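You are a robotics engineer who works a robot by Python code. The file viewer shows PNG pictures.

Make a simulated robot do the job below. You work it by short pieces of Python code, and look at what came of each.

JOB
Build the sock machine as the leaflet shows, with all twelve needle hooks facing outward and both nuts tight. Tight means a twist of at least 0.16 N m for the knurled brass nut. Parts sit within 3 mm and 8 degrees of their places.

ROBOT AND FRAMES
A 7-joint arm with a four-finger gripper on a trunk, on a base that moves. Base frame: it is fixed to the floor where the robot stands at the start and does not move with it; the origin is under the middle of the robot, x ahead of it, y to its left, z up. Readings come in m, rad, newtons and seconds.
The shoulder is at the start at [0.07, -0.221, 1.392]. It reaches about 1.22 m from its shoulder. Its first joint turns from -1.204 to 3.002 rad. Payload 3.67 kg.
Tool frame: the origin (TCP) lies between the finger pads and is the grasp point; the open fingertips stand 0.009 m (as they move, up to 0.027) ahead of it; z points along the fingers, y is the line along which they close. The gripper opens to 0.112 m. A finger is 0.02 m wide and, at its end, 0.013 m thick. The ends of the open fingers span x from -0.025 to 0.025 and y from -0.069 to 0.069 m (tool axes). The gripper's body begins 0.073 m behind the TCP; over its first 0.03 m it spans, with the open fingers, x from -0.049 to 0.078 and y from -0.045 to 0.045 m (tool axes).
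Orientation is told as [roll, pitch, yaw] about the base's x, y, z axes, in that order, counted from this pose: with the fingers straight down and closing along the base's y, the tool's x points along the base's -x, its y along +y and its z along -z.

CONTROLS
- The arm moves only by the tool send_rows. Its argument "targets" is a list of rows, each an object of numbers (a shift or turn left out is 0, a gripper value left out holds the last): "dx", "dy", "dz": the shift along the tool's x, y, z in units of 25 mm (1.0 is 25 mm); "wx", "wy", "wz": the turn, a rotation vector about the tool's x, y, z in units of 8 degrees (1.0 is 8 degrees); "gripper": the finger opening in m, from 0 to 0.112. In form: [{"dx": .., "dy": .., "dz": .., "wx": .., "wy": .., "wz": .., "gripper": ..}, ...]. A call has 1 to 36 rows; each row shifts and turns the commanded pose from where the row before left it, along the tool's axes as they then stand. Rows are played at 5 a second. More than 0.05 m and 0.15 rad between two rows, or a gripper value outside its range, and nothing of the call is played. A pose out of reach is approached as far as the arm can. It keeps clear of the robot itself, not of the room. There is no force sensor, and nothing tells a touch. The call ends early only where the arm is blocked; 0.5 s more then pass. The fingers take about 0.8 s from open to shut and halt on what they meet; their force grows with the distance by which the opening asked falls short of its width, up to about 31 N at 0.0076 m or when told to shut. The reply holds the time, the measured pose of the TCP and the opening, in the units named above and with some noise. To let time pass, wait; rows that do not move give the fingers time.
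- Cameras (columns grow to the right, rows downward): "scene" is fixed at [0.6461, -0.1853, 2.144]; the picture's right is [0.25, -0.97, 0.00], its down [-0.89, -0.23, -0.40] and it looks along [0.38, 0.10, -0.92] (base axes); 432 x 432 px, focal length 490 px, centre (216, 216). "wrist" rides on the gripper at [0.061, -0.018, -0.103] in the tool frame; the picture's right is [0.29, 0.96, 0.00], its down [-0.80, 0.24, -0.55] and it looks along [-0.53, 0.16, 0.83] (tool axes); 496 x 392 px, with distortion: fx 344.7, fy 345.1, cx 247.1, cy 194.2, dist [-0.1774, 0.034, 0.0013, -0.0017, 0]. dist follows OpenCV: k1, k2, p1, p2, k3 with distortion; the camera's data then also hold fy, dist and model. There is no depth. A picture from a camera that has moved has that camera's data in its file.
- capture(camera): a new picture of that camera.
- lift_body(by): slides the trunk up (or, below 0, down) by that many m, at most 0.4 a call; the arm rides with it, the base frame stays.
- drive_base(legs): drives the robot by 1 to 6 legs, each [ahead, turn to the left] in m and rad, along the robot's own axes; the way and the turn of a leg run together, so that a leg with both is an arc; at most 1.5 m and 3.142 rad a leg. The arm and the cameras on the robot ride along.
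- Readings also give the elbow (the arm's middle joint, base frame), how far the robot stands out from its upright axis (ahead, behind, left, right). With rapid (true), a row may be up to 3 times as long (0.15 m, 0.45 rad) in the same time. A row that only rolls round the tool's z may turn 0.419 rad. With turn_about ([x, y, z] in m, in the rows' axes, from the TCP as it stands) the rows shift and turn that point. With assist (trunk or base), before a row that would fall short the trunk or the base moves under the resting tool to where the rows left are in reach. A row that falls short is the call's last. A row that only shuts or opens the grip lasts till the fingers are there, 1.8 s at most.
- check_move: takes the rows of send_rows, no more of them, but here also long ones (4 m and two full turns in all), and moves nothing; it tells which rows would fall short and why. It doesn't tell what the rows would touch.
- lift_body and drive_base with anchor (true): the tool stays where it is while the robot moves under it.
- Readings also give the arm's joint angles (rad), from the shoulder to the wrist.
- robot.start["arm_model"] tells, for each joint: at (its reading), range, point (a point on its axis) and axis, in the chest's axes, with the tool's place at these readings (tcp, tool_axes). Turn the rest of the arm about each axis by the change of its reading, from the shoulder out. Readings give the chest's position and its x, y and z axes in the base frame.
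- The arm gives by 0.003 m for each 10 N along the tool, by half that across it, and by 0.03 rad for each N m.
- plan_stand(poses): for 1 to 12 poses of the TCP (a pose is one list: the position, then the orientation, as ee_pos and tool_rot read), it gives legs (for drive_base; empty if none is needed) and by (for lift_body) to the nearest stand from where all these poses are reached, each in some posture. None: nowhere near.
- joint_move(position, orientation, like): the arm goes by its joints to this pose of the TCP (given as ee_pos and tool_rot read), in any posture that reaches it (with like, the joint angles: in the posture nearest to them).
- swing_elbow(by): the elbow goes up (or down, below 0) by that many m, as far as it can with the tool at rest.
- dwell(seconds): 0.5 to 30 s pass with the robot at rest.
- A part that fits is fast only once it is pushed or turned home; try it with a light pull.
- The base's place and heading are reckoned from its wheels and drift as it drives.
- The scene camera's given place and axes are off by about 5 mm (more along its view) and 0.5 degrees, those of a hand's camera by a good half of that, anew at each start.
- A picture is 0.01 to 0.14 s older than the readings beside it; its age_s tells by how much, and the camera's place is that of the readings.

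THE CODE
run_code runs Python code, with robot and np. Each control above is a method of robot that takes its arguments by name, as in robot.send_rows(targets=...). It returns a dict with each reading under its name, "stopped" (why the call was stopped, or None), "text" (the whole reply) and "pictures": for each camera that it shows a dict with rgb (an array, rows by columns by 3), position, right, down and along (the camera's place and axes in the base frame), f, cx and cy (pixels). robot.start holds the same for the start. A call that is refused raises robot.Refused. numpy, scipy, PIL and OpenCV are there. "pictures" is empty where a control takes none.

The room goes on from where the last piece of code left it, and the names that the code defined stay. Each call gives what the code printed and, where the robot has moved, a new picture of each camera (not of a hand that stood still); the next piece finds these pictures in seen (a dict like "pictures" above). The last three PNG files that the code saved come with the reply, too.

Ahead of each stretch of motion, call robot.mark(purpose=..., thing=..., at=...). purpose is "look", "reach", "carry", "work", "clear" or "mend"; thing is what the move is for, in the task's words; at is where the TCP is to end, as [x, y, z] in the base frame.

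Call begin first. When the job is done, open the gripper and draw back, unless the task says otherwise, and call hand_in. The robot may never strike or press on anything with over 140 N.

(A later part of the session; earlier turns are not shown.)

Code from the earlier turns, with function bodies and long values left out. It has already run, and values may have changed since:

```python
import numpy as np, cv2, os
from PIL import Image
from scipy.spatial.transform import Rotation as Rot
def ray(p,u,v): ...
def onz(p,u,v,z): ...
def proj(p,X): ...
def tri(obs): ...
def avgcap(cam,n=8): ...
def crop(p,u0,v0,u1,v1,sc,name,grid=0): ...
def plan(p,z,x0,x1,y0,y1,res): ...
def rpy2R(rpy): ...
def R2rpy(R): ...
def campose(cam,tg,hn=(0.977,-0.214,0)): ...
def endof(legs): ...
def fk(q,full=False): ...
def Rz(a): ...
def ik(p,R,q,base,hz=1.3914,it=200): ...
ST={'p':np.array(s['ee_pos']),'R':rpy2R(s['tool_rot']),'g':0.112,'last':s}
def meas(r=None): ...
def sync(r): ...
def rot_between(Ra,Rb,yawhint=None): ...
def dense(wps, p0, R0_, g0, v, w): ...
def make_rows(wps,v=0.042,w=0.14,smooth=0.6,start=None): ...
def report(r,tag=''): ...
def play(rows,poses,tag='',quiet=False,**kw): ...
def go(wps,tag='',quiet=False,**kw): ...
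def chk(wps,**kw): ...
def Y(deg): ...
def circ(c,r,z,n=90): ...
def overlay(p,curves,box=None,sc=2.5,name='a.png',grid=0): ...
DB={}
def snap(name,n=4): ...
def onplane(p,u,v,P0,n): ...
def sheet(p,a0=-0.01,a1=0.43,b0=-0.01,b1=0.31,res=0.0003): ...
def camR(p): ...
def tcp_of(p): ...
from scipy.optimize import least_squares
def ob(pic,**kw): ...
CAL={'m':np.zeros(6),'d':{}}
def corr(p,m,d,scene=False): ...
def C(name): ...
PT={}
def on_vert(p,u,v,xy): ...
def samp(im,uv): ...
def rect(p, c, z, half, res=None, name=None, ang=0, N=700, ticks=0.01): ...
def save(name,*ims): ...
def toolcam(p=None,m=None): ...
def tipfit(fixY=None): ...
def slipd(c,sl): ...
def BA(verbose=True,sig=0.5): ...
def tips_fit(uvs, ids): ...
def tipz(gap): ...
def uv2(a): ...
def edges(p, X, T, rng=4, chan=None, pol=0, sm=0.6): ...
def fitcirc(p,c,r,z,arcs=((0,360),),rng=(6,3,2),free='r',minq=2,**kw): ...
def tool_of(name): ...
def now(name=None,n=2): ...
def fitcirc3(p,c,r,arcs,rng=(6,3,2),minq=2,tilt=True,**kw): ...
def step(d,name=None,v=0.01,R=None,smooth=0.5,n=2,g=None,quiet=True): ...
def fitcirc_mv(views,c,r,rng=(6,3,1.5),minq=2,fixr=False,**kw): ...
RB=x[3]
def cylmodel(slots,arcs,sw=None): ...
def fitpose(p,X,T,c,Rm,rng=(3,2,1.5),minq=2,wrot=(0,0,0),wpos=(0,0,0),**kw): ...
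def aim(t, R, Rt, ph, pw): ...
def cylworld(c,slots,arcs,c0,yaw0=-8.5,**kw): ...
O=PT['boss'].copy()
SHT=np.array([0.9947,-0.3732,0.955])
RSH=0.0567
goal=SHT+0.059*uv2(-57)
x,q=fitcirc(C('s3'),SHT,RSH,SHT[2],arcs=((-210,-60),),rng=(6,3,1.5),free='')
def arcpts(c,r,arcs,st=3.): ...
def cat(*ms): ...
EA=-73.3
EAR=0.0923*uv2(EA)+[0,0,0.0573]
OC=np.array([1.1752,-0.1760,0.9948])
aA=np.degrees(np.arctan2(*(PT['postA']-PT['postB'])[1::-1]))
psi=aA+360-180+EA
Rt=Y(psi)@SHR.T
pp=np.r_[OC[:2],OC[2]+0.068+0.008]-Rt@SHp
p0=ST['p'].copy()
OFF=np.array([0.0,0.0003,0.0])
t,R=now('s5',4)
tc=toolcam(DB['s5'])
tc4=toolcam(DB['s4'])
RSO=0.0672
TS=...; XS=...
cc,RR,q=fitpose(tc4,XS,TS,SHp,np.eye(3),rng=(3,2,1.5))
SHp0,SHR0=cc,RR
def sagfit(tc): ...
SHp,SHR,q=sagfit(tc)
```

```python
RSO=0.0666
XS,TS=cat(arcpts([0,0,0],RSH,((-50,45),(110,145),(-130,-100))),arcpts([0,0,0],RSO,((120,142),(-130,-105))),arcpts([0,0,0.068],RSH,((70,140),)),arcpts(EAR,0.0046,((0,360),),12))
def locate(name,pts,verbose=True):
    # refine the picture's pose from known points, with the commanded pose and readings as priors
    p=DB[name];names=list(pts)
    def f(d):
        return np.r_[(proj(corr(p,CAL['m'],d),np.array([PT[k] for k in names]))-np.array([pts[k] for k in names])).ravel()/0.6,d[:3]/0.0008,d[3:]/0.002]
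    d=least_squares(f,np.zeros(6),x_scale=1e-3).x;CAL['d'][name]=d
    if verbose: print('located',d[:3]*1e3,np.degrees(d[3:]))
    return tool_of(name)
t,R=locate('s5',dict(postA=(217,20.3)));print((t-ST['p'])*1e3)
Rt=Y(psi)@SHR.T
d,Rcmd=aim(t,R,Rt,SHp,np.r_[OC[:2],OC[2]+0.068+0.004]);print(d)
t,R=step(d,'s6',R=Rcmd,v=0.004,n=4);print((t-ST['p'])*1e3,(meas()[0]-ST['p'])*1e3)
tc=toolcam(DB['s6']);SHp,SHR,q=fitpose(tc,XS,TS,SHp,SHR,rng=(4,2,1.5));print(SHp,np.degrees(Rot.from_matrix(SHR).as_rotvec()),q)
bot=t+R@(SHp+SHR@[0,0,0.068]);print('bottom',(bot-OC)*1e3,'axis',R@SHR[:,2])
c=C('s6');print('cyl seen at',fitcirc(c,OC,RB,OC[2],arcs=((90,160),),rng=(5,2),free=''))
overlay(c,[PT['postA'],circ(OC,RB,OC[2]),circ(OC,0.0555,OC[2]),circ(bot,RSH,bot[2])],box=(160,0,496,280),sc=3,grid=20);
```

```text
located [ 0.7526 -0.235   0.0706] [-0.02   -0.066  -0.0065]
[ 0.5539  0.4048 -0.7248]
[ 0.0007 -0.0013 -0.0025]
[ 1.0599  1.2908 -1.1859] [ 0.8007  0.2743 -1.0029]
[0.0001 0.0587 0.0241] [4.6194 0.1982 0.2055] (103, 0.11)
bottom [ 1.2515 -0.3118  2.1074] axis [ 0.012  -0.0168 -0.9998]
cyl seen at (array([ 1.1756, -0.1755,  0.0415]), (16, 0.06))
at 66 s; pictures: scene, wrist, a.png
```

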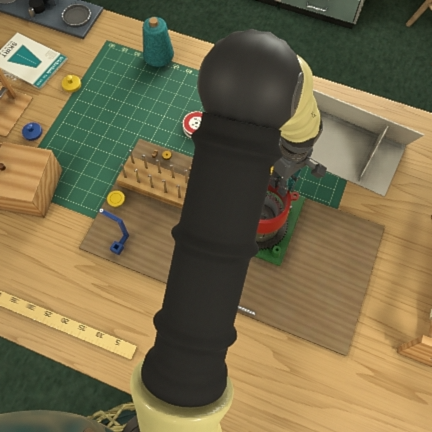

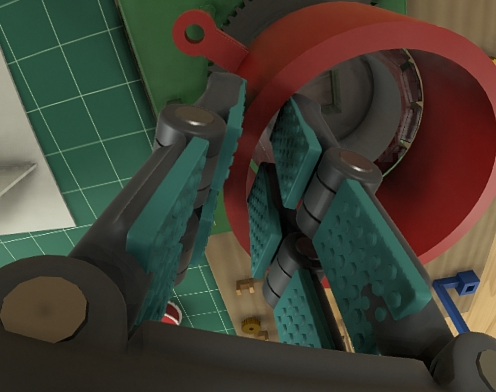

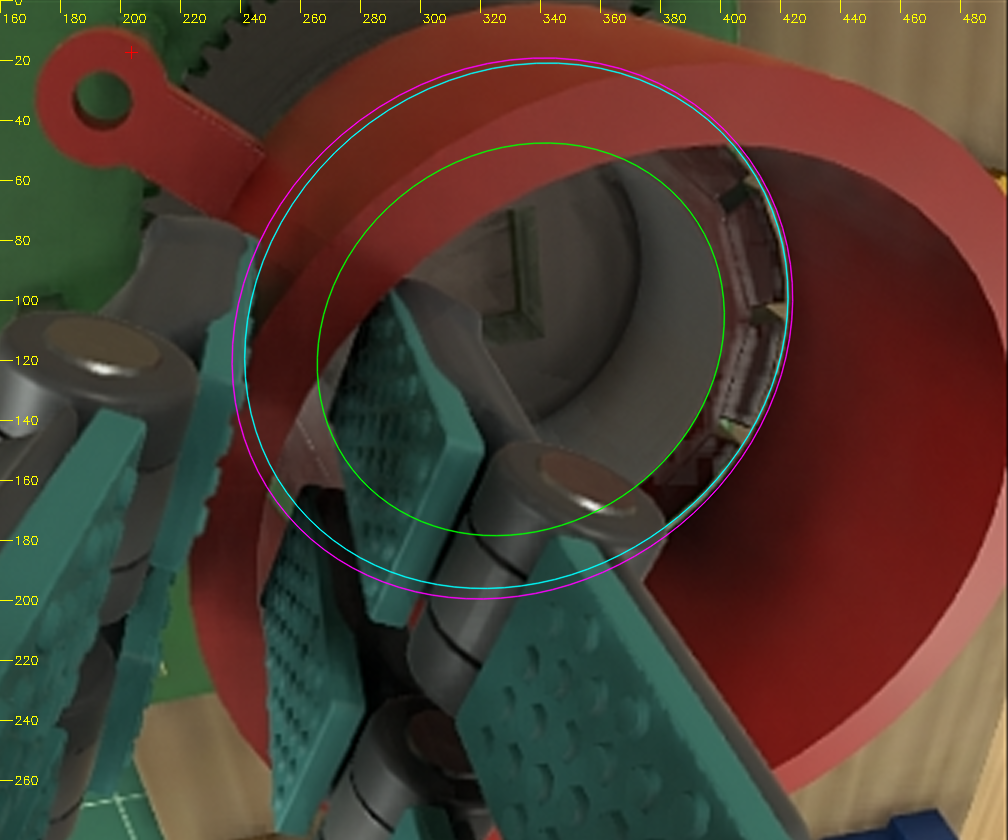

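```python
Rt=Y(psi)@SHR.T
d,Rcmd=aim(t,R,Rt,SHp,np.array([1.1756,-0.1755,OC[2]+0.068+0.002]));print(d);p0=ST['p'].copy()
r=go([dict(p=p0+d,R=Rcmd,n=1.5),dict(p=p0+d+[0,0,-0.014],v=0.005)],smooth=0.4);t,R=now('s7',4);print((t-ST['p'])*1e3)
tc=toolcam(DB['s7']);SHp,SHR,q=fitpose(tc,XS[:-53],TS[:-53],SHp,SHR,rng=(4,2,1.5),wrot=(30,30,1e3));
XS2,TS2=cat(arcpts([0,0,0],RSH,((-50,45),(110,145),(-130,-100))),arcpts([0,0,0],RSO,((120,142),(-130,-105))),arcpts(EAR,0.0046,((0,360),),12))
SHp,SHR,q=fitpose(tc,XS2,TS2,SHp,SHR,rng=(4,2,1.5));print(SHp,np.degrees(Rot.from_matrix(SHR).as_rotvec()),q)
bot=t+R@(SHp+SHR@[0,0,0.068]);print('bottom',(bot-OC)*1e3,'axis',R@SHR[:,2],'ear',(t+R@(SHp+SHR@EAR)-PT['postA'])*1e3)
c=C('s7');print('cyl seen at',fitcirc(c,OC,RB,OC[2],arcs=((90,160),),rng=(5,2),free=''))
overlay(c,[PT['postA'],circ(OC,RB,OC[2])],box=(160,0,496,280),sc=3,grid=20);
```

```text
[ 0.0001 -0.0008 -0.0013]
 t=68.1 pos [ 1.2223 -0.2129  1.0701] rpy° [ 4.98  0.   53.34] gap 0.0147 err mm [-0.7 -0.  -1.2] rot° [-0.25  0.08  0.12] q [ 2.35  0.39 -0.51  1.81  0.3  -0.56 -1.33]  
[ 1.2135  0.7861 -1.7999]
[0.0001 0.0586 0.0245] [4.887  0.0144 0.1839] (83, 0.13)
bottom [  0.2503   0.0828 -12.5366] axis [-0.0018  0.0019 -1.    ] ear [ 0.1782 -0.1178 50.2773]
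cyl seen at (array([ 1.1766, -0.1768,  0.0415]), (16, 0.12))
at 68 s; pictures: scene, wrist, a.png
```

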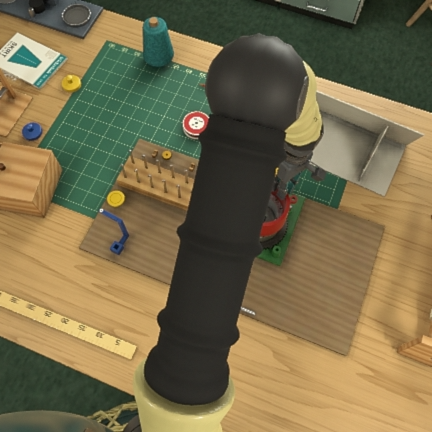

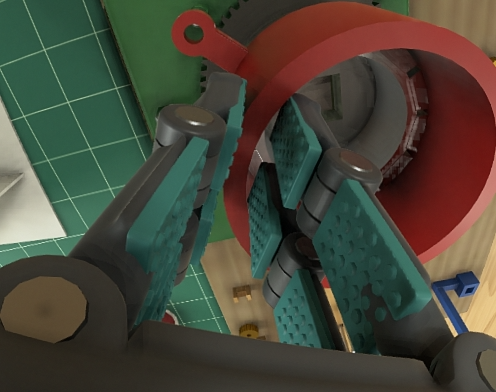

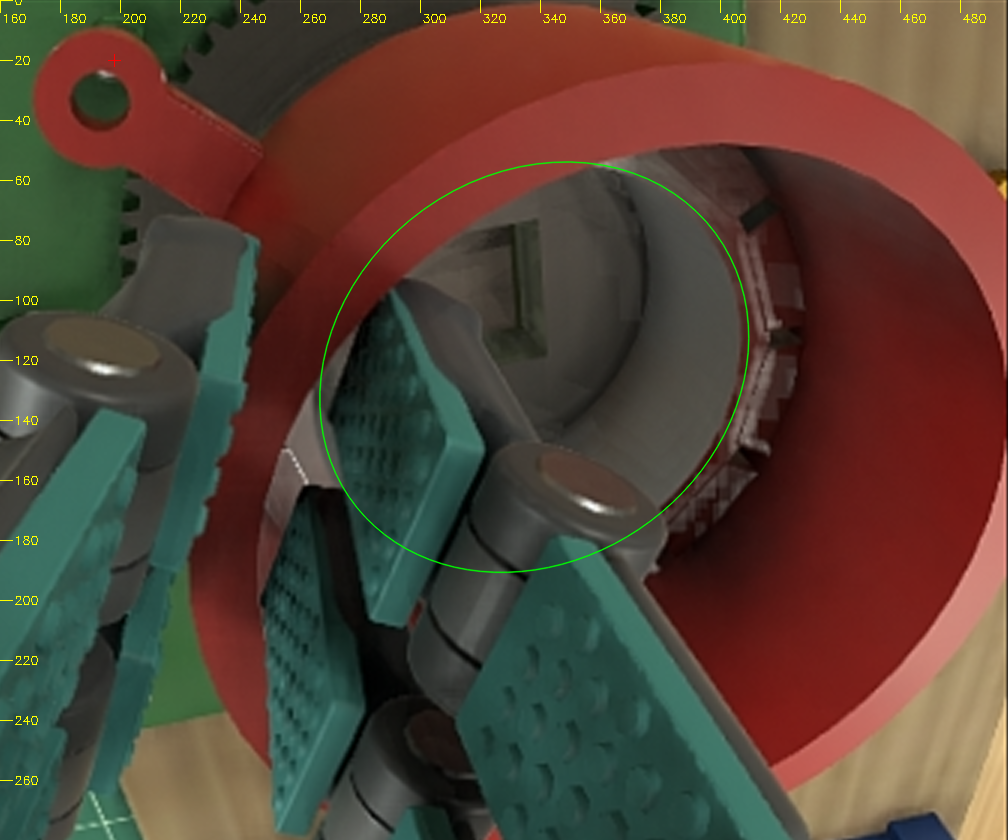

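```python
t,R=step([0.0004,-0.0003,-0.0375],'s8',v=0.011,n=4);print((t-ST['p'])*1e3,(meas()[0]-ST['p'])*1e3)
tc=toolcam(DB['s8']);SHp,SHR,q=fitpose(tc,XS2,TS2,SHp,SHR,rng=(4,2,1.5));print(SHp,np.degrees(Rot.from_matrix(SHR).as_rotvec()),q)
ear=t+R@(SHp+SHR@EAR);print('axis',R@SHR[:,2],'ear',(ear-PT['postA'])*1e3)
c=C('s8');print('cyl seen at',fitcirc(c,OC,RB,OC[2],arcs=((90,200),),rng=(5,2),free=''))
save('a.png',overlay(c,[PT['postA'],circ(ear,0.0046,ear[2]),circ(ear,0.0046,ear[2]-0.0107),circ(ear,0.003,PT['postA'][2])],box=(165,0,225,60),sc=10,grid=10,name=None),crop(c,165,0,225,60,10,None))
```

```text
[ 1.0544  1.0246 -0.6691] [-0.1155  1.06   -0.5265]
[0.0001 0.0586 0.0246] [ 5.0509 -0.087   0.2476] (84, 0.13)
axis [ 0.0008  0.0022 -1.    ] ear [ 0.3932 -0.2248 13.9469]
cyl seen at (array([ 1.1763, -0.1727,  0.0415]), (24, 0.82))
at 70 s; pictures: scene, wrist, a.png
```

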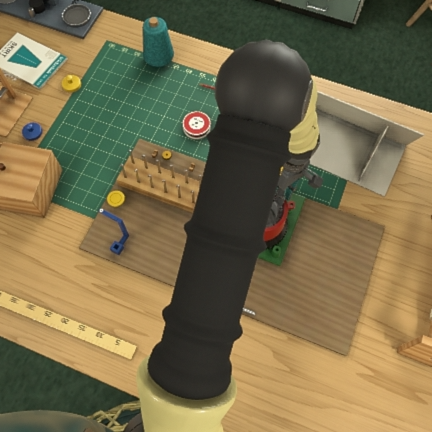

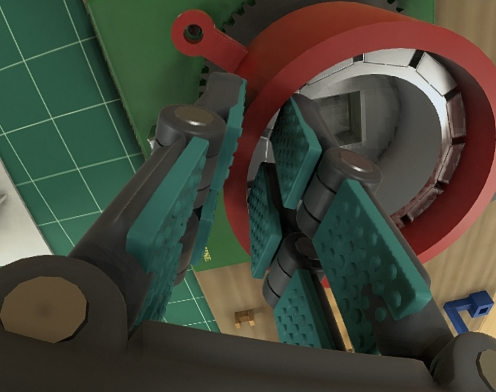

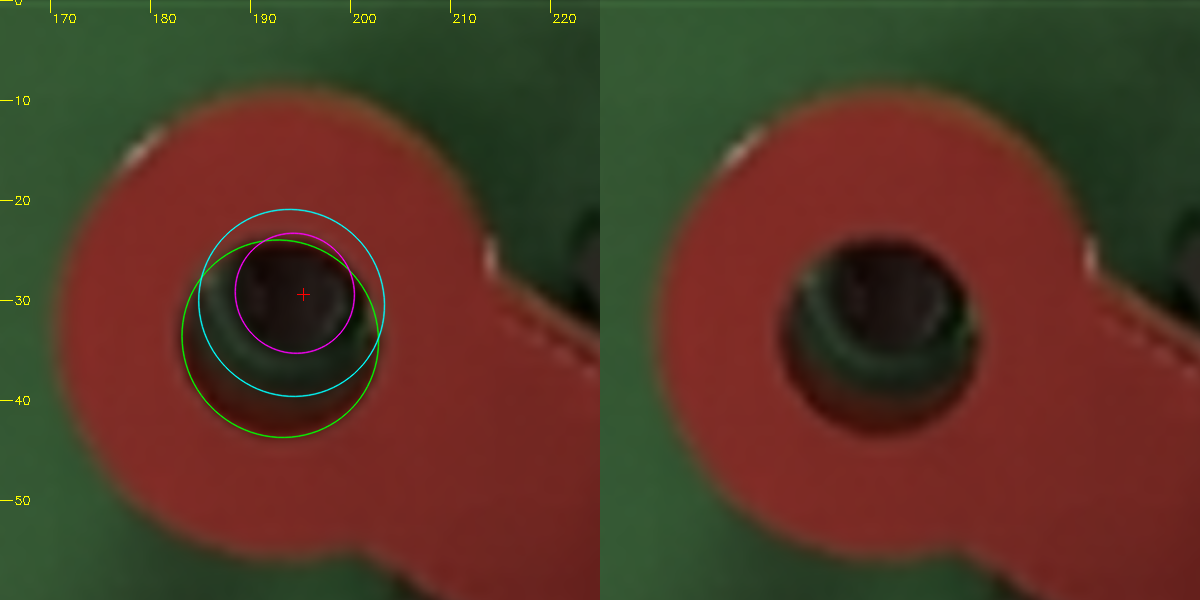

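```python
print(t)
t,R=step([0,0,1.0225-t[2]],'s9',v=0.005,n=4);print((t-ST['p'])*1e3)
tc=toolcam(DB['s9']);a,b,q=fitpose(tc,XS2,TS2,SHp,SHR,rng=(4,2,1.5));print(a,np.degrees(Rot.from_matrix(b).as_rotvec()),q)
ear=t+R@(a+b@EAR);print('axis',R@b[:,2],'ear',(ear-PT['postA'])*1e3)
if abs(a[2]-SHp[2])<0.001 and (ear-PT['postA'])[2]<0.006:
    robot.mark(purpose='clear',thing='red cam shell',at=[1.22,-0.21,1.06])
    ST['g']=0.034;r=robot.send_rows(targets=[dict(gripper=0.034),dict(gripper=0.034)]);ST['last']=r;t,R=now('s10',4)
    overlay(C('s10'),[PT['postA'],circ(OC,RSH,0.988),circ(PT['postA'],0.0046,0.9307)],box=(160,0,496,280),sc=3,grid=20)
```

```text
[ 1.2245 -0.2121  1.0332]
[0.5377 0.8362 0.0373]
[0.0001 0.0587 0.0251] [ 5.3036 -0.1573  0.2356] (84, 0.18)
axis [ 0.0057  0.0027 -1.    ] ear [ 0.0785 -0.256   3.8402]
at 72 s; pictures: scene, wrist, a.png
```

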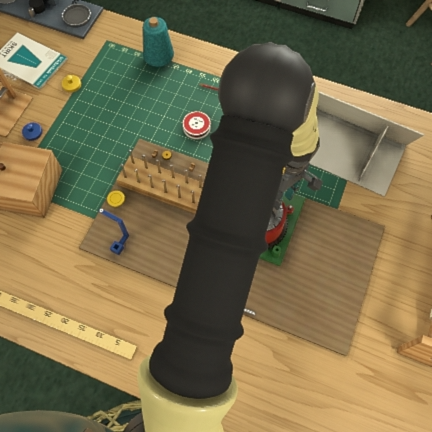

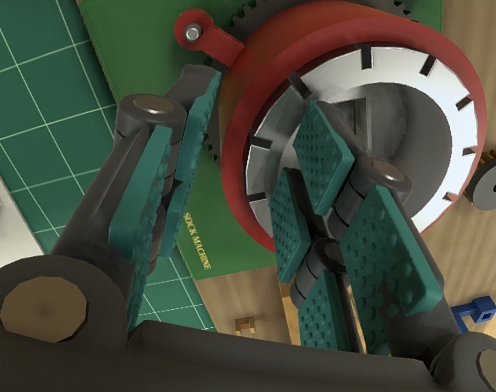

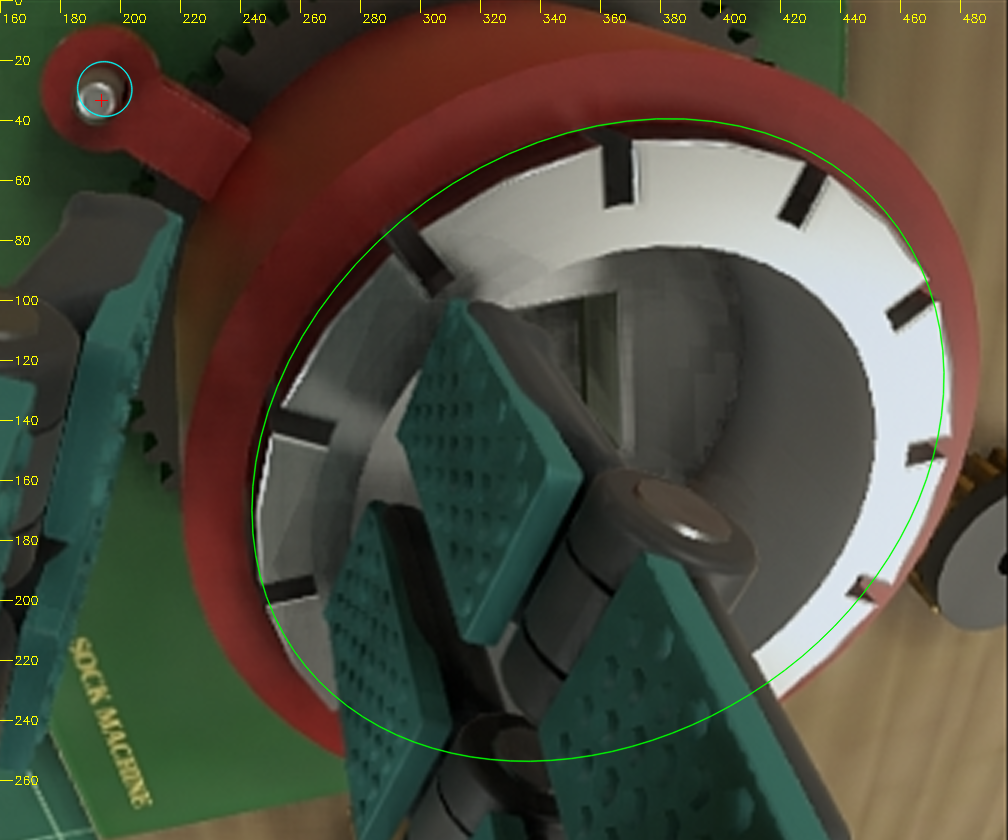

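```python
c=C('s10')
print('cyl',cylworld(c,[-30,-60,-90,-120,-150,180,150,120],((-200,-100),),OC,wrot=(300,300,0)))
print('shell',fitcirc(c,OC,RSO,0.988,arcs=((-40,30),(130,200)),rng=(4,2),free='z'))
PN=PT['pinion'].copy()
robot.mark(purpose='reach',thing='pinion',at=[float(PN[0]),float(PN[1]),0.925])
p0=ST['p'].copy()
r=go([dict(p=p0+[0,0,0.04],v=0.025),dict(p=[1.13,-0.12,1.065],R=Y(70),g=0.074)],quiet=True);t,R=now('p0',4)
r=go([dict(p=[PN[0]+0.005,PN[1]-0.005,1.02],R=Y(81.5)),dict(p=[PN[0],PN[1],0.95],v=0.025)]);t,R=now('p1',4);print((t-ST['p'])*1e3)
c=C('p1');x,q=fitcirc(c,PN,0.026,PN[2],arcs=((20,160),),rng=(6,3,1.5));print(x,q);x2,q=fitcirc(c,x,0.005,PN[2],rng=(4,2));print(x2,q)
save('a.png',overlay(c,[circ(x,x[2],PN[2]),circ(x2,x2[2],PN[2])],box=(150,20,340,220),sc=4,grid=20,name=None),crop(DB['p0'],60,0,400,392,2,None,50))
```

```text
cyl (array([ 1.1756, -0.1756,  0.9926]), array([-0.011 ,  0.4372, -8.1072]), (92, 0.14))
shell (array([ 1.1755, -0.1762,  0.9873]), (30, 0.15))
 t=77.4 pos [ 1.0308 -0.0443  0.95  ] rpy° [-0.23  0.11 81.59] gap 0.0741 err mm [-2.6  0.8  0. ] rot° [-0.15 -0.21  0.09] q [ 2.19  0.26 -0.18  2.22  0.17  0.06 -1.4 ]  
[ 0.0917  0.4317 -0.4308]
[ 1.035  -0.0461  0.0261] (47, 0.05)
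[ 1.035  -0.0462  0.0054] (120, 0.04)
at 77 s; pictures: scene, wrist, a.png
```

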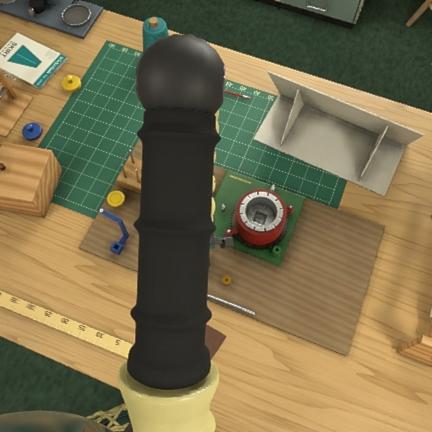

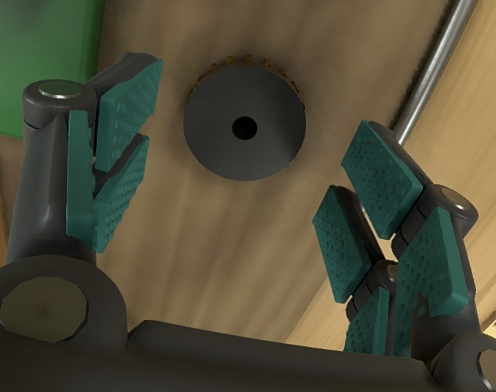

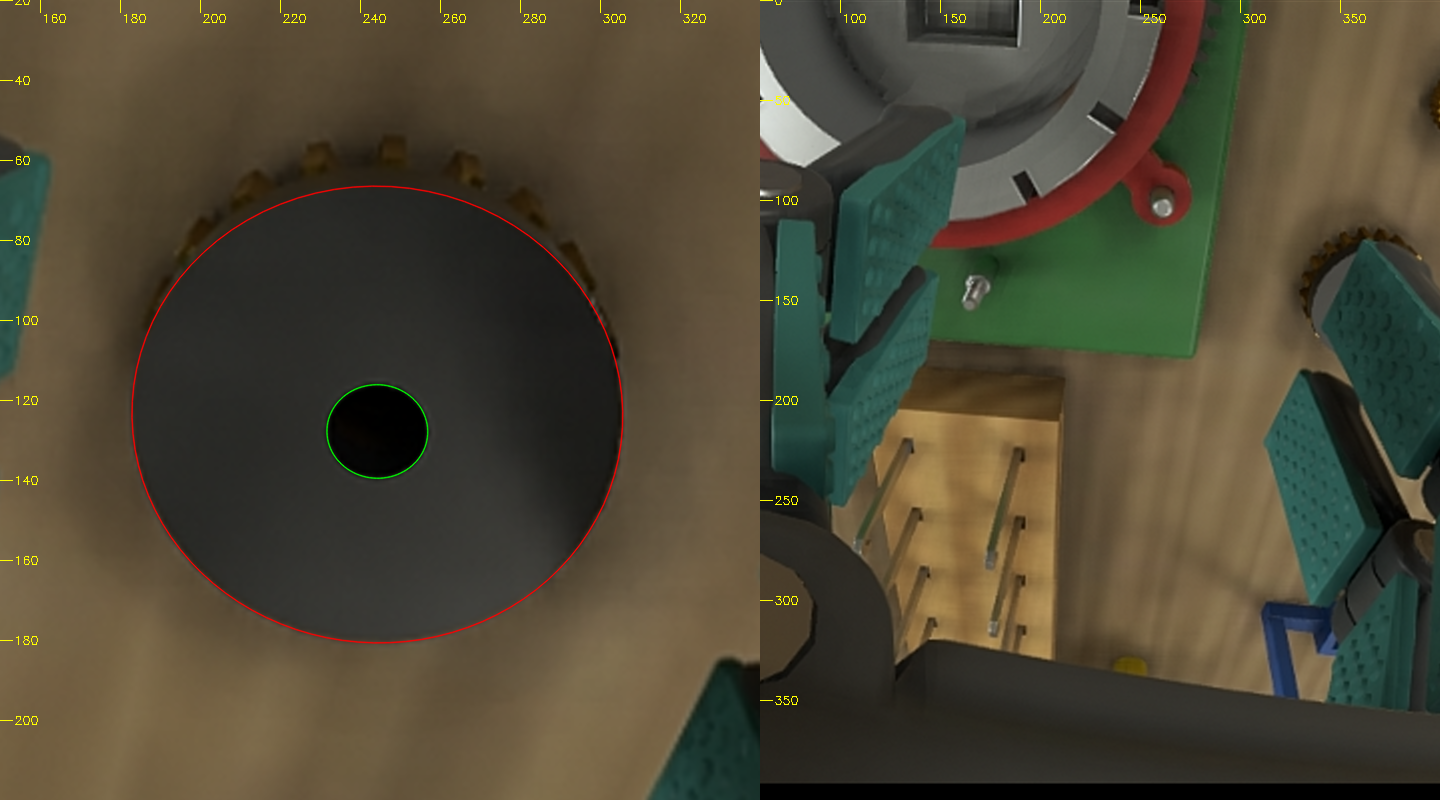

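```python
ob('p0',postB=(261.2,101),pstud=(165,151.5),plNL=(277.5,178.5));ob('p1',pinion=tuple(proj(c,[x2[0],x2[1],PN[2]])[0]))
n,sd=BA(False);PN=PT['pinion'].copy();print(PN,PT['pstud'],CAL['e']['p0']*1e3,CAL['e']['p1']*1e3)
t,R=tool_of('p1');goal=PN.copy();goal[2]=PN[2]-0.010+tipz(0.052)
t,R=step(goal-t,'p2',v=0.012,g=0.068);print((goal-t)*1e3)
x,q=fitcirc(C('p2'),PN,0.0054,PN[2],rng=(8,3,1.5),free='');print(x,q)
if abs(goal[2]-t[2])<0.003 and np.linalg.norm(x[:2]-PN[:2])<0.003:
    r=go([dict(g=0.040,n=2),dict(n=1)],smooth=0);t,R=now('p3',4)
    x,q=fitcirc_mv([(toolcam(DB['p3']),((-60,60),(130,230)))],[0,0,0.016],0.0261,fixr=True);print(x,q)
```

```text
[ 1.0344 -0.0459  0.9098] [ 1.1914 -0.0709  0.9423] [ 0.2454  0.2545 -0.1942 -0.2463 -0.3607 -0.4814] [-0.5015  0.3153  0.1487  0.3136  0.4036  0.1518]
[ 0.2984  0.2289 -1.1852]
[ 1.033  -0.0456  0.0054] (120, 0.04)
 t=80.0 pos [ 1.0339 -0.0465  0.9259] rpy° [-0.11  0.11 81.59] gap 0.0502 err mm [-1.   0.1  0. ] rot° [-0.13 -0.1   0.09] q [ 2.14  0.28 -0.17  2.19  0.16  0.08 -1.4 ]  
[ 0.0002 -0.0002  0.017   0.0261] (66, 0.09)
at 80 s; pictures: scene, wrist
```

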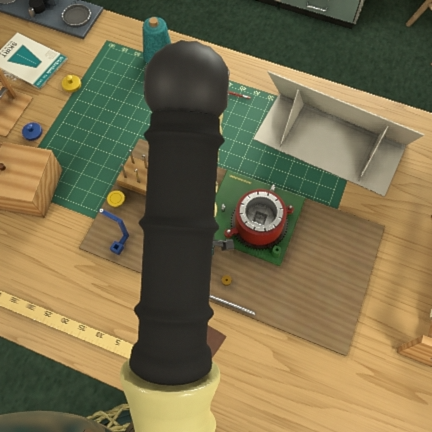

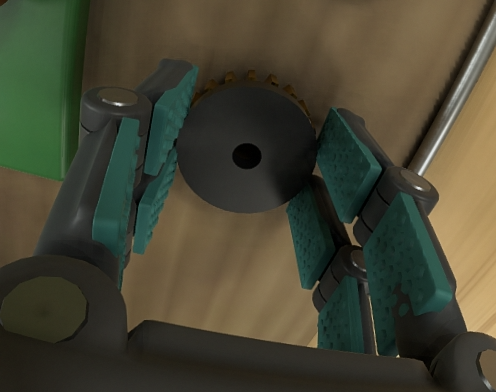

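```python
def polar(p,c,z,r0,r1,a0,a1,res=0.0001):
    rm=(r0+r1)/2;A,Rr=np.meshgrid(np.radians(np.arange(a0,a1,np.degrees(res/rm))),np.arange(r1,r0,-res))
    P=np.stack([c[0]+Rr.ravel()*np.cos(A.ravel()),c[1]+Rr.ravel()*np.sin(A.ravel()),np.full(A.size,z)],1)
    uv=proj(p,P).reshape(*A.shape,2).astype(np.float32);o=cv2.remap(p['rgb'],uv[...,0],uv[...,1],cv2.INTER_CUBIC)
    for a in range(int(np.ceil(a0/10)*10),int(a1),10):
        i=int((a-a0)/np.degrees(res/rm));cv2.line(o,(i,0),(i,8),(255,255,0),1);cv2.putText(o,str(a),(i+2,18),0,0.4,(255,255,0),1)
    for rr in np.arange(np.ceil(r0*200)/200,r1,0.005):
        j=int((r1-rr)/res);cv2.line(o,(0,j),(10,j),(255,255,0),1);cv2.putText(o,'%d'%round(rr*1e3),(12,j+4),0,0.4,(255,255,0),1)
    return o
ob('g10',pstud=(146.6,269),postB=(279.6,316.5),plNL=(193.6,321.8));t,R=locate('g10',dict(pstud=(146.6,269),postB=(279.6,316.5),plNL=(193.6,321.8)))
c=C('g10');x,q=fitcirc(c,O,0.0305,0.918,arcs=((-60,60),(200,300)),rng=(3,1.5));print(x,q,O)
a=polar(c,x,0.918,0.068,0.086,40,130)
b=polar(toolcam(DB['p3']),(0.0002,-0.0002),0.0395-0.0005,0.020,0.034,-70,70,0.00006)
Image.fromarray(np.vstack([a[:,:1050],np.pad(b,((0,0),(0,max(0,1050-b.shape[1])),(0,0)))[:,:1050]])).save('a.png')
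crop(DB['p3'],185,55,315,135,8,'b.png',10);
```

```text
located [ 0.3199 -0.9944  0.4381] [0.008  0.0476 0.0004]
[ 1.1748 -0.1758  0.0305] (48, 0.08) [ 1.1756 -0.1757  0.9359]
at 80 s; pictures: a.png, b.png
```

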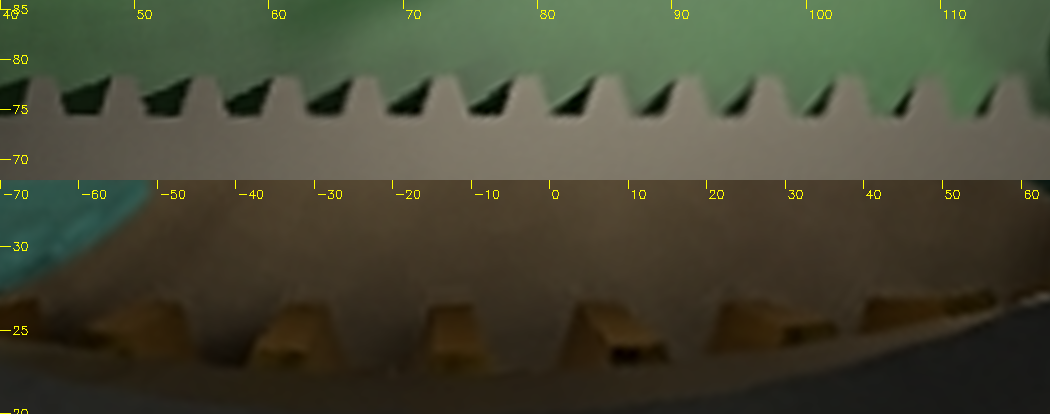

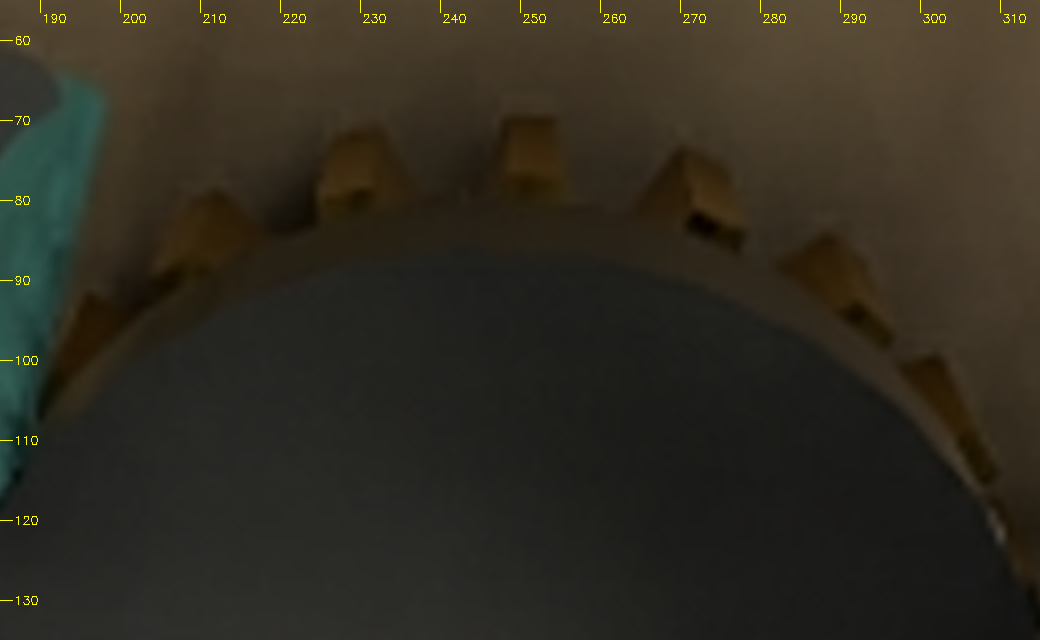

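```python
def gmask(gap,extra=None):
    tc=toolcam();m=np.zeros((392,496),np.uint8);zt=tipz(gap);h=gap/2
    def hull(P):
        P=np.array(P,float);P=P[(P-tc['position'])@tc['along']>0.012]
        xy=(P-tc['position']);x=xy@tc['right']/(xy@tc['along']);y=xy@tc['down']/(xy@tc['along']);r2=np.minimum(x*x+y*y,0.9);g=1-0.1774*r2+0.034*r2*r2
        uv=np.c_[247.1+344.7*x*g,194.2+345.1*y*g];cv2.fillConvexPoly(m,cv2.convexHull(np.clip(uv,-3000,3000).astype(np.int32)),1)
    for sg in (-1,1):
        hull([[x,sg*y,z] for x in (-.026,.026) for y in (h,h+.015) for z in (zt+0.0005,zt-.04)])
        hull([[x,sg*y,z] for x in (-.028,.028) for y in (h+0.002,h+.022) for z in (zt-.033,zt-.052)])
        hull([[x,sg*y,zt-.043] for x in (-.027,.027) for y in (h-0.001,h+.022)]+[[x,sg*y,-0.074] for x in (-.027,.027) for y in (0.012,0.042)])
    cv2.fillPoly(m,[np.array([(0,262),(40,252),(90,258),(120,285),(130,325),(145,316),(400,354),(440,345),(470,326),(496,330),(496,392),(0,392)],np.int32)],1)
    return cv2.dilate(m,np.ones((7,7),np.uint8))
def visible(p,X,m,cyl=True):
    uv=proj(p,X);i=np.round(uv).astype(int);ok=(i[:,0]>4)&(i[:,0]<491)&(i[:,1]>4)&(i[:,1]<387)&((X-p['position'])@p['along']>0.02)
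    xy=X-p['position'];ok&=np.linalg.norm(np.c_[xy@p['right'],xy@p['down']],axis=1)/(xy@p['along'])<1.15
    ok[ok]&=m[i[ok,1],i[ok,0]]==0
    if cyl:
        for rad,zt in ((0.0666,0.9875),(0.0555,0.9945)):
            for k in np.linspace(0.02,1,40):
                Q=X+(p['position']-X)*k*0.7;ok&=~((np.linalg.norm(Q[:,:2]-OC[:2],axis=1)<rad-0.0003)&(Q[:,2]<zt-0.0008))
    return ok
def linepts(a,b,st=0.003):
    a=np.array(a,float);b=np.array(b,float);n=max(2,int(np.linalg.norm(b-a)/st));return a+np.linspace(0.1,0.9,n)[:,None]*(b-a),np.tile((b-a)/np.linalg.norm(b-a),(n,1))
MY=-8.5
def cylall(c,yaw):
    X,T=cylmodel(range(0,360,30),((0,360),));return X@Rz(np.radians(yaw)).T+c,T@Rz(np.radians(yaw)).T
c=C('p0');m=gmask(DB['p0']['gap'])
X,T=cylall(np.zeros(3),0);ok=visible(c,X@Rz(np.radians(MY)).T+OC,m,False)
cc,RR,q=fitpose(c,X[ok],T[ok],OC,Rz(np.radians(MY)),wrot=(3000,3000,0));print('cyl',cc,np.degrees(Rot.from_matrix(RR).as_rotvec()),q)
print('shell',fitcirc(c,OC,RSO,0.9875,arcs=((85,175),),rng=(4,2),free='z'),fitcirc(c,OC,RSO,0.9875,arcs=((85,175),),rng=(4,2),free=''))
print('earB',fitcirc(c,PT['postB'],0.0105,0.9305,arcs=((30,220),),rng=(4,2),free='r'))
PH=np.array([0.0002,-0.0002,0.0395]);Rp=Y(86);pp=PT['pstud']+[0,0,0.004]-Rp@PH
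robot.mark(purpose='carry',thing='pinion',at=[float(pp[0]),float(pp[1]),0.9455])
OFF=np.array([0.0004,0.0006,-0.0004]);p0=ST['p'].copy()
r=go([dict(p=p0+[0,0,0.012],v=0.012),dict(p=p0+[0.01,0,0.075],v=0.03),dict(p=pp-OFF+[0,0,0.012],R=Rp,v=0.035),dict(p=pp-OFF,v=0.008)]);t,R=now('p4',4);print((t-ST['p'])*1e3)
o=overlay(C('p4'),[PT['postB'],circ(OC,RSO,0.9875),circ(OC,RB,OC[2]),PT['plNL']],sc=2,name=None);o[cv2.resize(gmask(0.0502),None,fx=2,fy=2)>0]//=2;save('a.png',o)
```

```text
cyl [ 1.175  -0.1743  0.9935] [ 0.0001  0.0001 -8.5908] (61, 0.09)
shell (array([ 1.1765, -0.1745,  0.9842]), (30, 0.09)) (array([ 1.1764, -0.1755,  0.0666]), (29, 0.16))
earB (array([ 1.1218, -0.1013,  0.0104]), (64, 0.08))
 t=82.7 pos [ 1.1898 -0.0701  0.986 ] rpy° [ 0.06  0.11 86.12] gap 0.0502 err mm [-1.   1.2 -0.2] rot° [-0.11  0.07  0.12] q [ 2.21  0.3  -0.26  1.9   0.15 -0.28 -1.54]  
[ 0.5744  0.3365 -0.289 ]
at 83 s; pictures: scene, wrist, a.png
```

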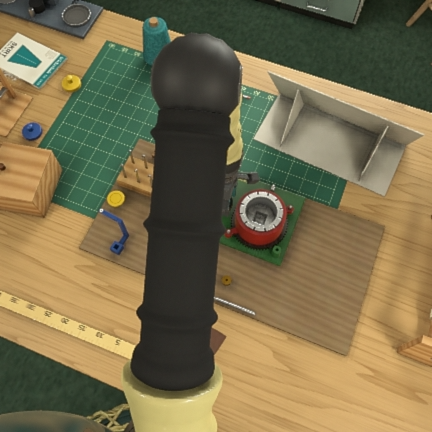

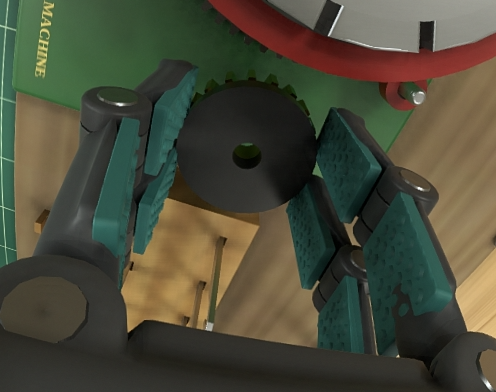

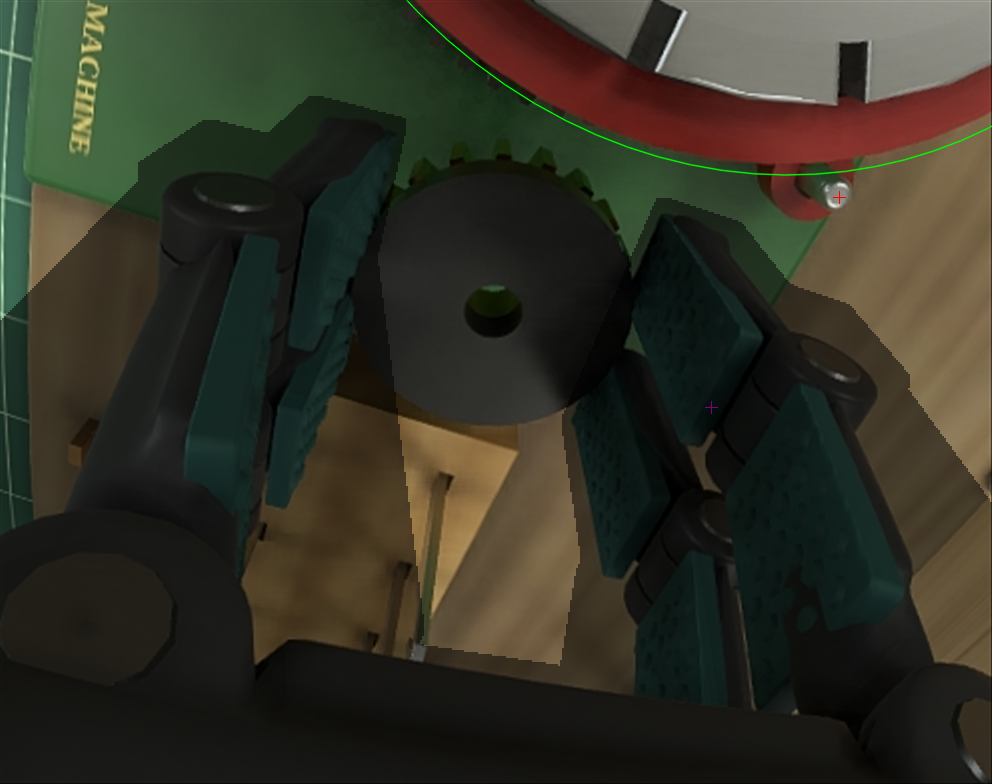

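```python
x,q=fitcirc(C('p4'),PT['postB'],0.003,PT['postB'][2],rng=(4,2),free='');uvB=proj(C('p4'),[x[0],x[1],PT['postB'][2]])[0];print(uvB,q)
t,R=locate('p4',dict(postB=uvB));e=t+R@PH-PT['pstud'];print(e*1e3,(t-ST['p'])*1e3)
p0=ST['p'].copy();dz=0.9065-(t+R@PH)[2]
r=go([dict(p=p0+[-e[0],-e[1],-0.004],v=0.004),dict(p=p0+[-e[0],-e[1],dz],v=0.007)],smooth=0.5);t,R=now('p5',4);print((t-ST['p'])*1e3)
x,q=fitcirc3(toolcam(DB['p5']),[0,0,0.017],0.0261,((-60,60),(130,230)),rng=(4,2));print(x,q,'top z',(t+R@x[:3])[2])
```

```text
[417.9374  97.1702] (120, 0.49)
located [-0.616   0.2429  0.4022] [ 0.0158  0.0426 -0.0015]
[-0.4744 -0.0909  4.5391] [-0.1118  0.6063  0.1383]
 t=84.6 pos [ 1.1891 -0.0691  0.9643] rpy° [-0.57  0.29 86.06] gap 0.0502 err mm [-2.2  2.1 18.4] rot° [-0.33 -0.55  0.06] q [ 2.16  0.3  -0.25  1.87  0.15 -0.25 -1.53]  
[-1.6268  2.8772 18.7012]
[-0.0003 -0.0001  0.0175  0.0061  0.0253] (69, 0.06) top z 0.9470874488650809
at 85 s; pictures: scene, wrist
```

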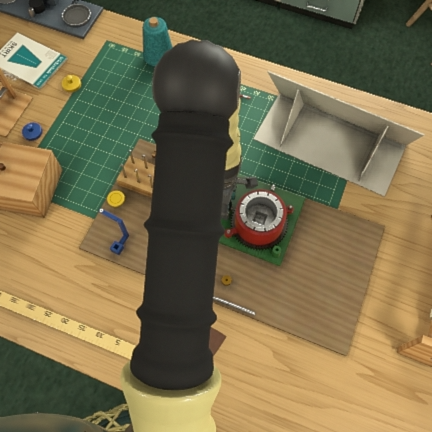

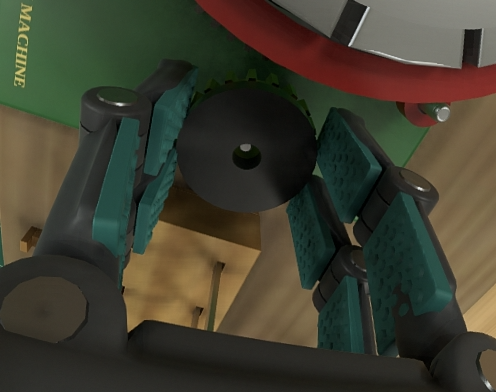

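```python
print(ST['last']['chest position'],ST['last']['chest axes'][2])
tc=toolcam(DB['p5']);PHt=x[:3];PHR=Rot.from_rotvec([x[3],x[4],0]).as_matrix()
c=C('g10')
for nm,uv in {'pstud shoulder':(153,245.5),'pstud foot':(161,222),'postB shoulder':(276.7,285.5)}.items(): print(nm,on_vert(c,*uv,PT[nm.split()[0]]))
print('thick radius',np.linalg.norm(onz(c,145.3,243,0.928)-onz(c,161.8,248.5,0.928))/2)
save('a.png',overlay(tc,[circ(PHt,0.0054,PHt[2]),circ(PHt+PHR@[0,0,0.005],0.0025,PHt[2]+0.005),circ(PHt+PHR@[0,0,0.0225],0.0054,PHt[2]+0.0225)],box=(220,120,275,180),sc=10,grid=10,name=None),crop(DB['p5'],220,120,275,180,10,None),crop(DB['p4'],220,120,250+10,180,10,None))
```

```text
[0.4053, 0.0311, 1.394] [-0.003, 0.0002, 1.0]
pstud shoulder (np.float64(0.9259333765039496), np.float64(0.0002540558069718303))
pstud foot (np.float64(0.906087490835654), np.float64(2.197076894314639e-05))
postB shoulder (np.float64(0.9199809771125438), np.float64(0.0005029581463383378))
thick radius 0.00443706062976001
at 85 s; pictures: a.png
```

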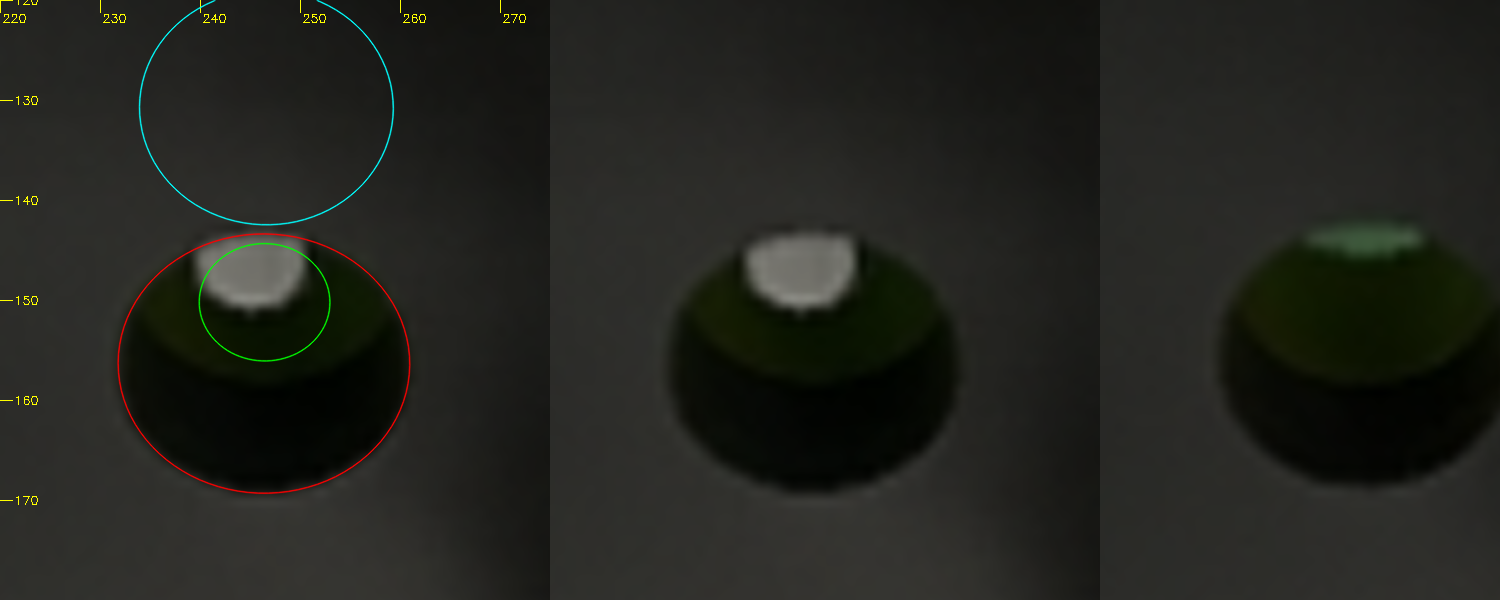

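```python
robot.mark(purpose='mend',thing='pinion',at=[1.191,-0.071,0.9455])
t,R=step([0,0,0.966-ST['p'][2]],'p6',v=0.008,n=6);print((t-ST['p'])*1e3,(meas()[0]-ST['p'])*1e3)
x,q=fitcirc3(toolcam(DB['p6']),[0,0,0.017],0.0261,((-60,60),(130,230)),rng=(4,2));print(x,q,'top z',(t+R@x[:3])[2])
xb,q=fitcirc(C('p6'),PT['postB'],0.003,PT['postB'][2],rng=(5,3,2),free='');print('postB seen off',(xb[:2]-PT['postB'][:2])*1e3,q)
tc=toolcam(DB['p6']);dep=(t+R@x[:3])[2]-PT['pstud'][2]
save('a.png',overlay(tc,[circ(x,0.0054,x[2]),circ(x,0.0022,x[2]+dep)],box=(220,120,275,180),sc=10,grid=10,name=None),overlay(C('p6'),[PT['postB']],box=(400,80,470,140),sc=10,grid=10,name=None))
```

```text
[-1.1326  0.6376 -0.1665] [-1.3596 -0.8987  0.7   ]
[-0.0001 -0.0001  0.0172  0.0053  0.0226] (67, 0.06) top z 0.9485942948716277
postB seen off [0.1516 0.7286] (103, 0.57)
at 86 s; pictures: scene, wrist, a.png
```

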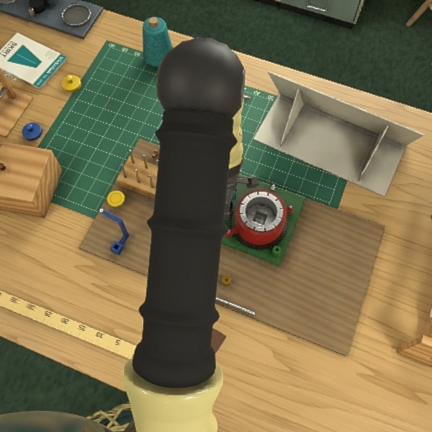

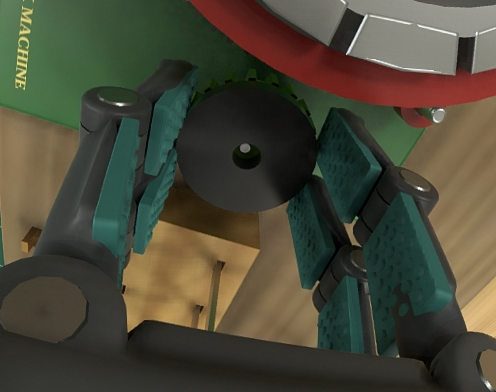

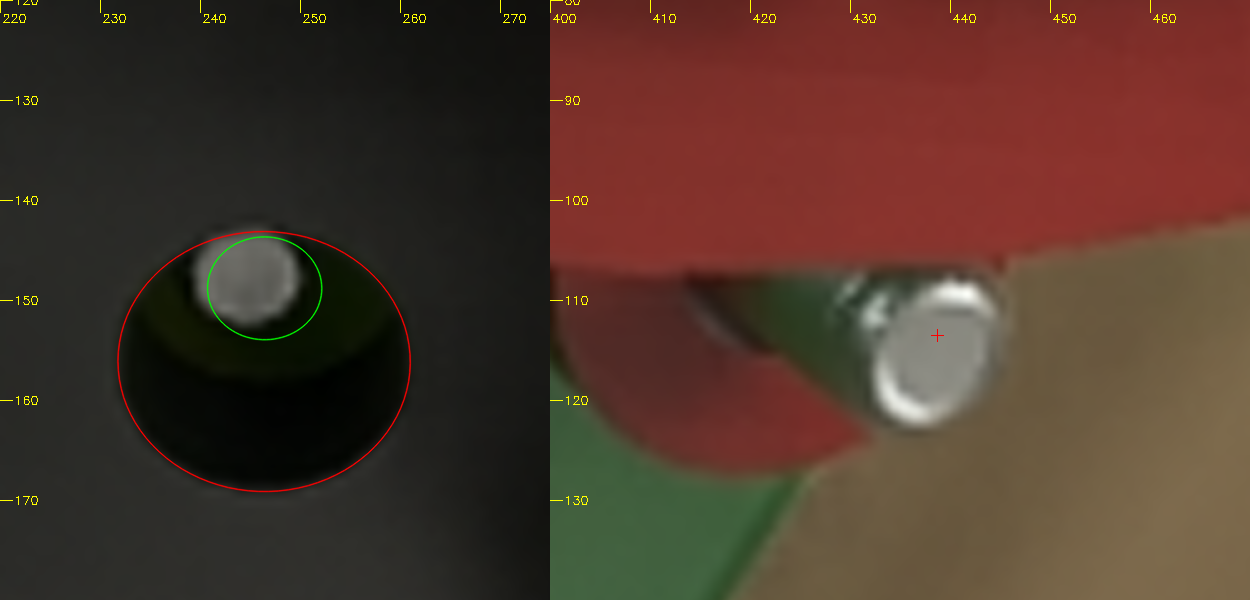

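```python
sp=onz(tc,244.6,147.6,x[2]+dep);hb_=x[:3]+Rot.from_rotvec([x[3],x[4],0]).apply([0,0,0.020]);e=sp-hb_;e[2]=0;print(e*1e3)
d=R@e;p0=ST['p'].copy()
r=go([dict(p=p0+d,n=1),dict(p=p0+d+[0,0,-0.0055],v=0.003)],smooth=0.3);t,R=now('p7',4);print((t-ST['p'])*1e3)
if t[2]-ST['p'][2]<0.0015 and meas()[0][2]-ST['p'][2]<0.002:
    t,R=step([0,0,0.9425-ST['p'][2]],'p8',v=0.007,n=4,quiet=False);print((t-ST['p'])*1e3)
    x,q=fitcirc3(toolcam(DB['p8']),[0,0,0.017],0.0261,((-60,60),(130,230)),rng=(4,2));print(x,q,'top z',(t+R@x[:3])[2])
```

```text
[-0.1512 -0.7117  0.    ]
 t=87.3 pos [ 1.1909 -0.0688  0.96  ] rpy° [-0.06  0.29 86.17] gap 0.0502 err mm [-1.1  2.3 -0.5] rot° [-0.29 -0.04  0.17] q [ 2.16  0.31 -0.25  1.87  0.14 -0.26 -1.52]  
[-0.6089  0.6671 -1.3005]
 t=88.4 pos [ 1.191  -0.0704  0.9459] rpy° [-0.06  0.17 86.17] gap 0.0502 err mm [-1.   0.7  3.4] rot° [-0.18 -0.05  0.17] q [ 2.13  0.32 -0.24  1.86  0.14 -0.24 -1.52]  
[0.6154 0.0944 2.0716]
[ 0.0002 -0.0001  0.0174  0.0067 -0.0134] (65, 0.13) top z 0.9271718211140978
at 88 s; pictures: scene, wrist
```

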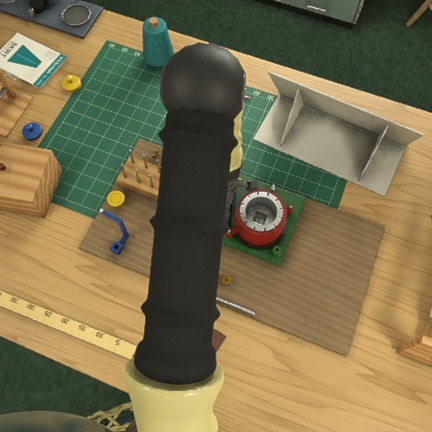

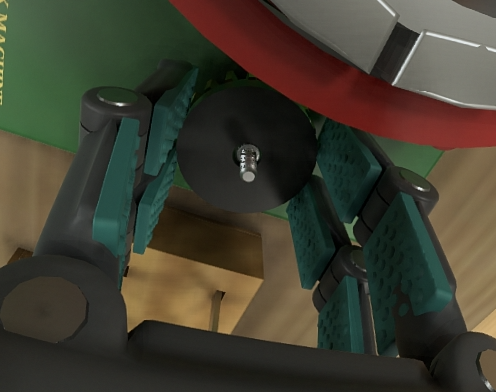

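```python
save('a.png',crop(DB['v0'],70,130,160,200,7,None,10),crop(DB['c1'],115,160,240,315,5,None,10))
save('b.png',crop(DB['s5'],435,275,496,340,7,None,10),crop(DB['S'],92,200,135,262,9,None,10),crop(DB['v1'],115,255,160,315,8,None,10))
```

```text
at 88 s; pictures: a.png, b.png
```

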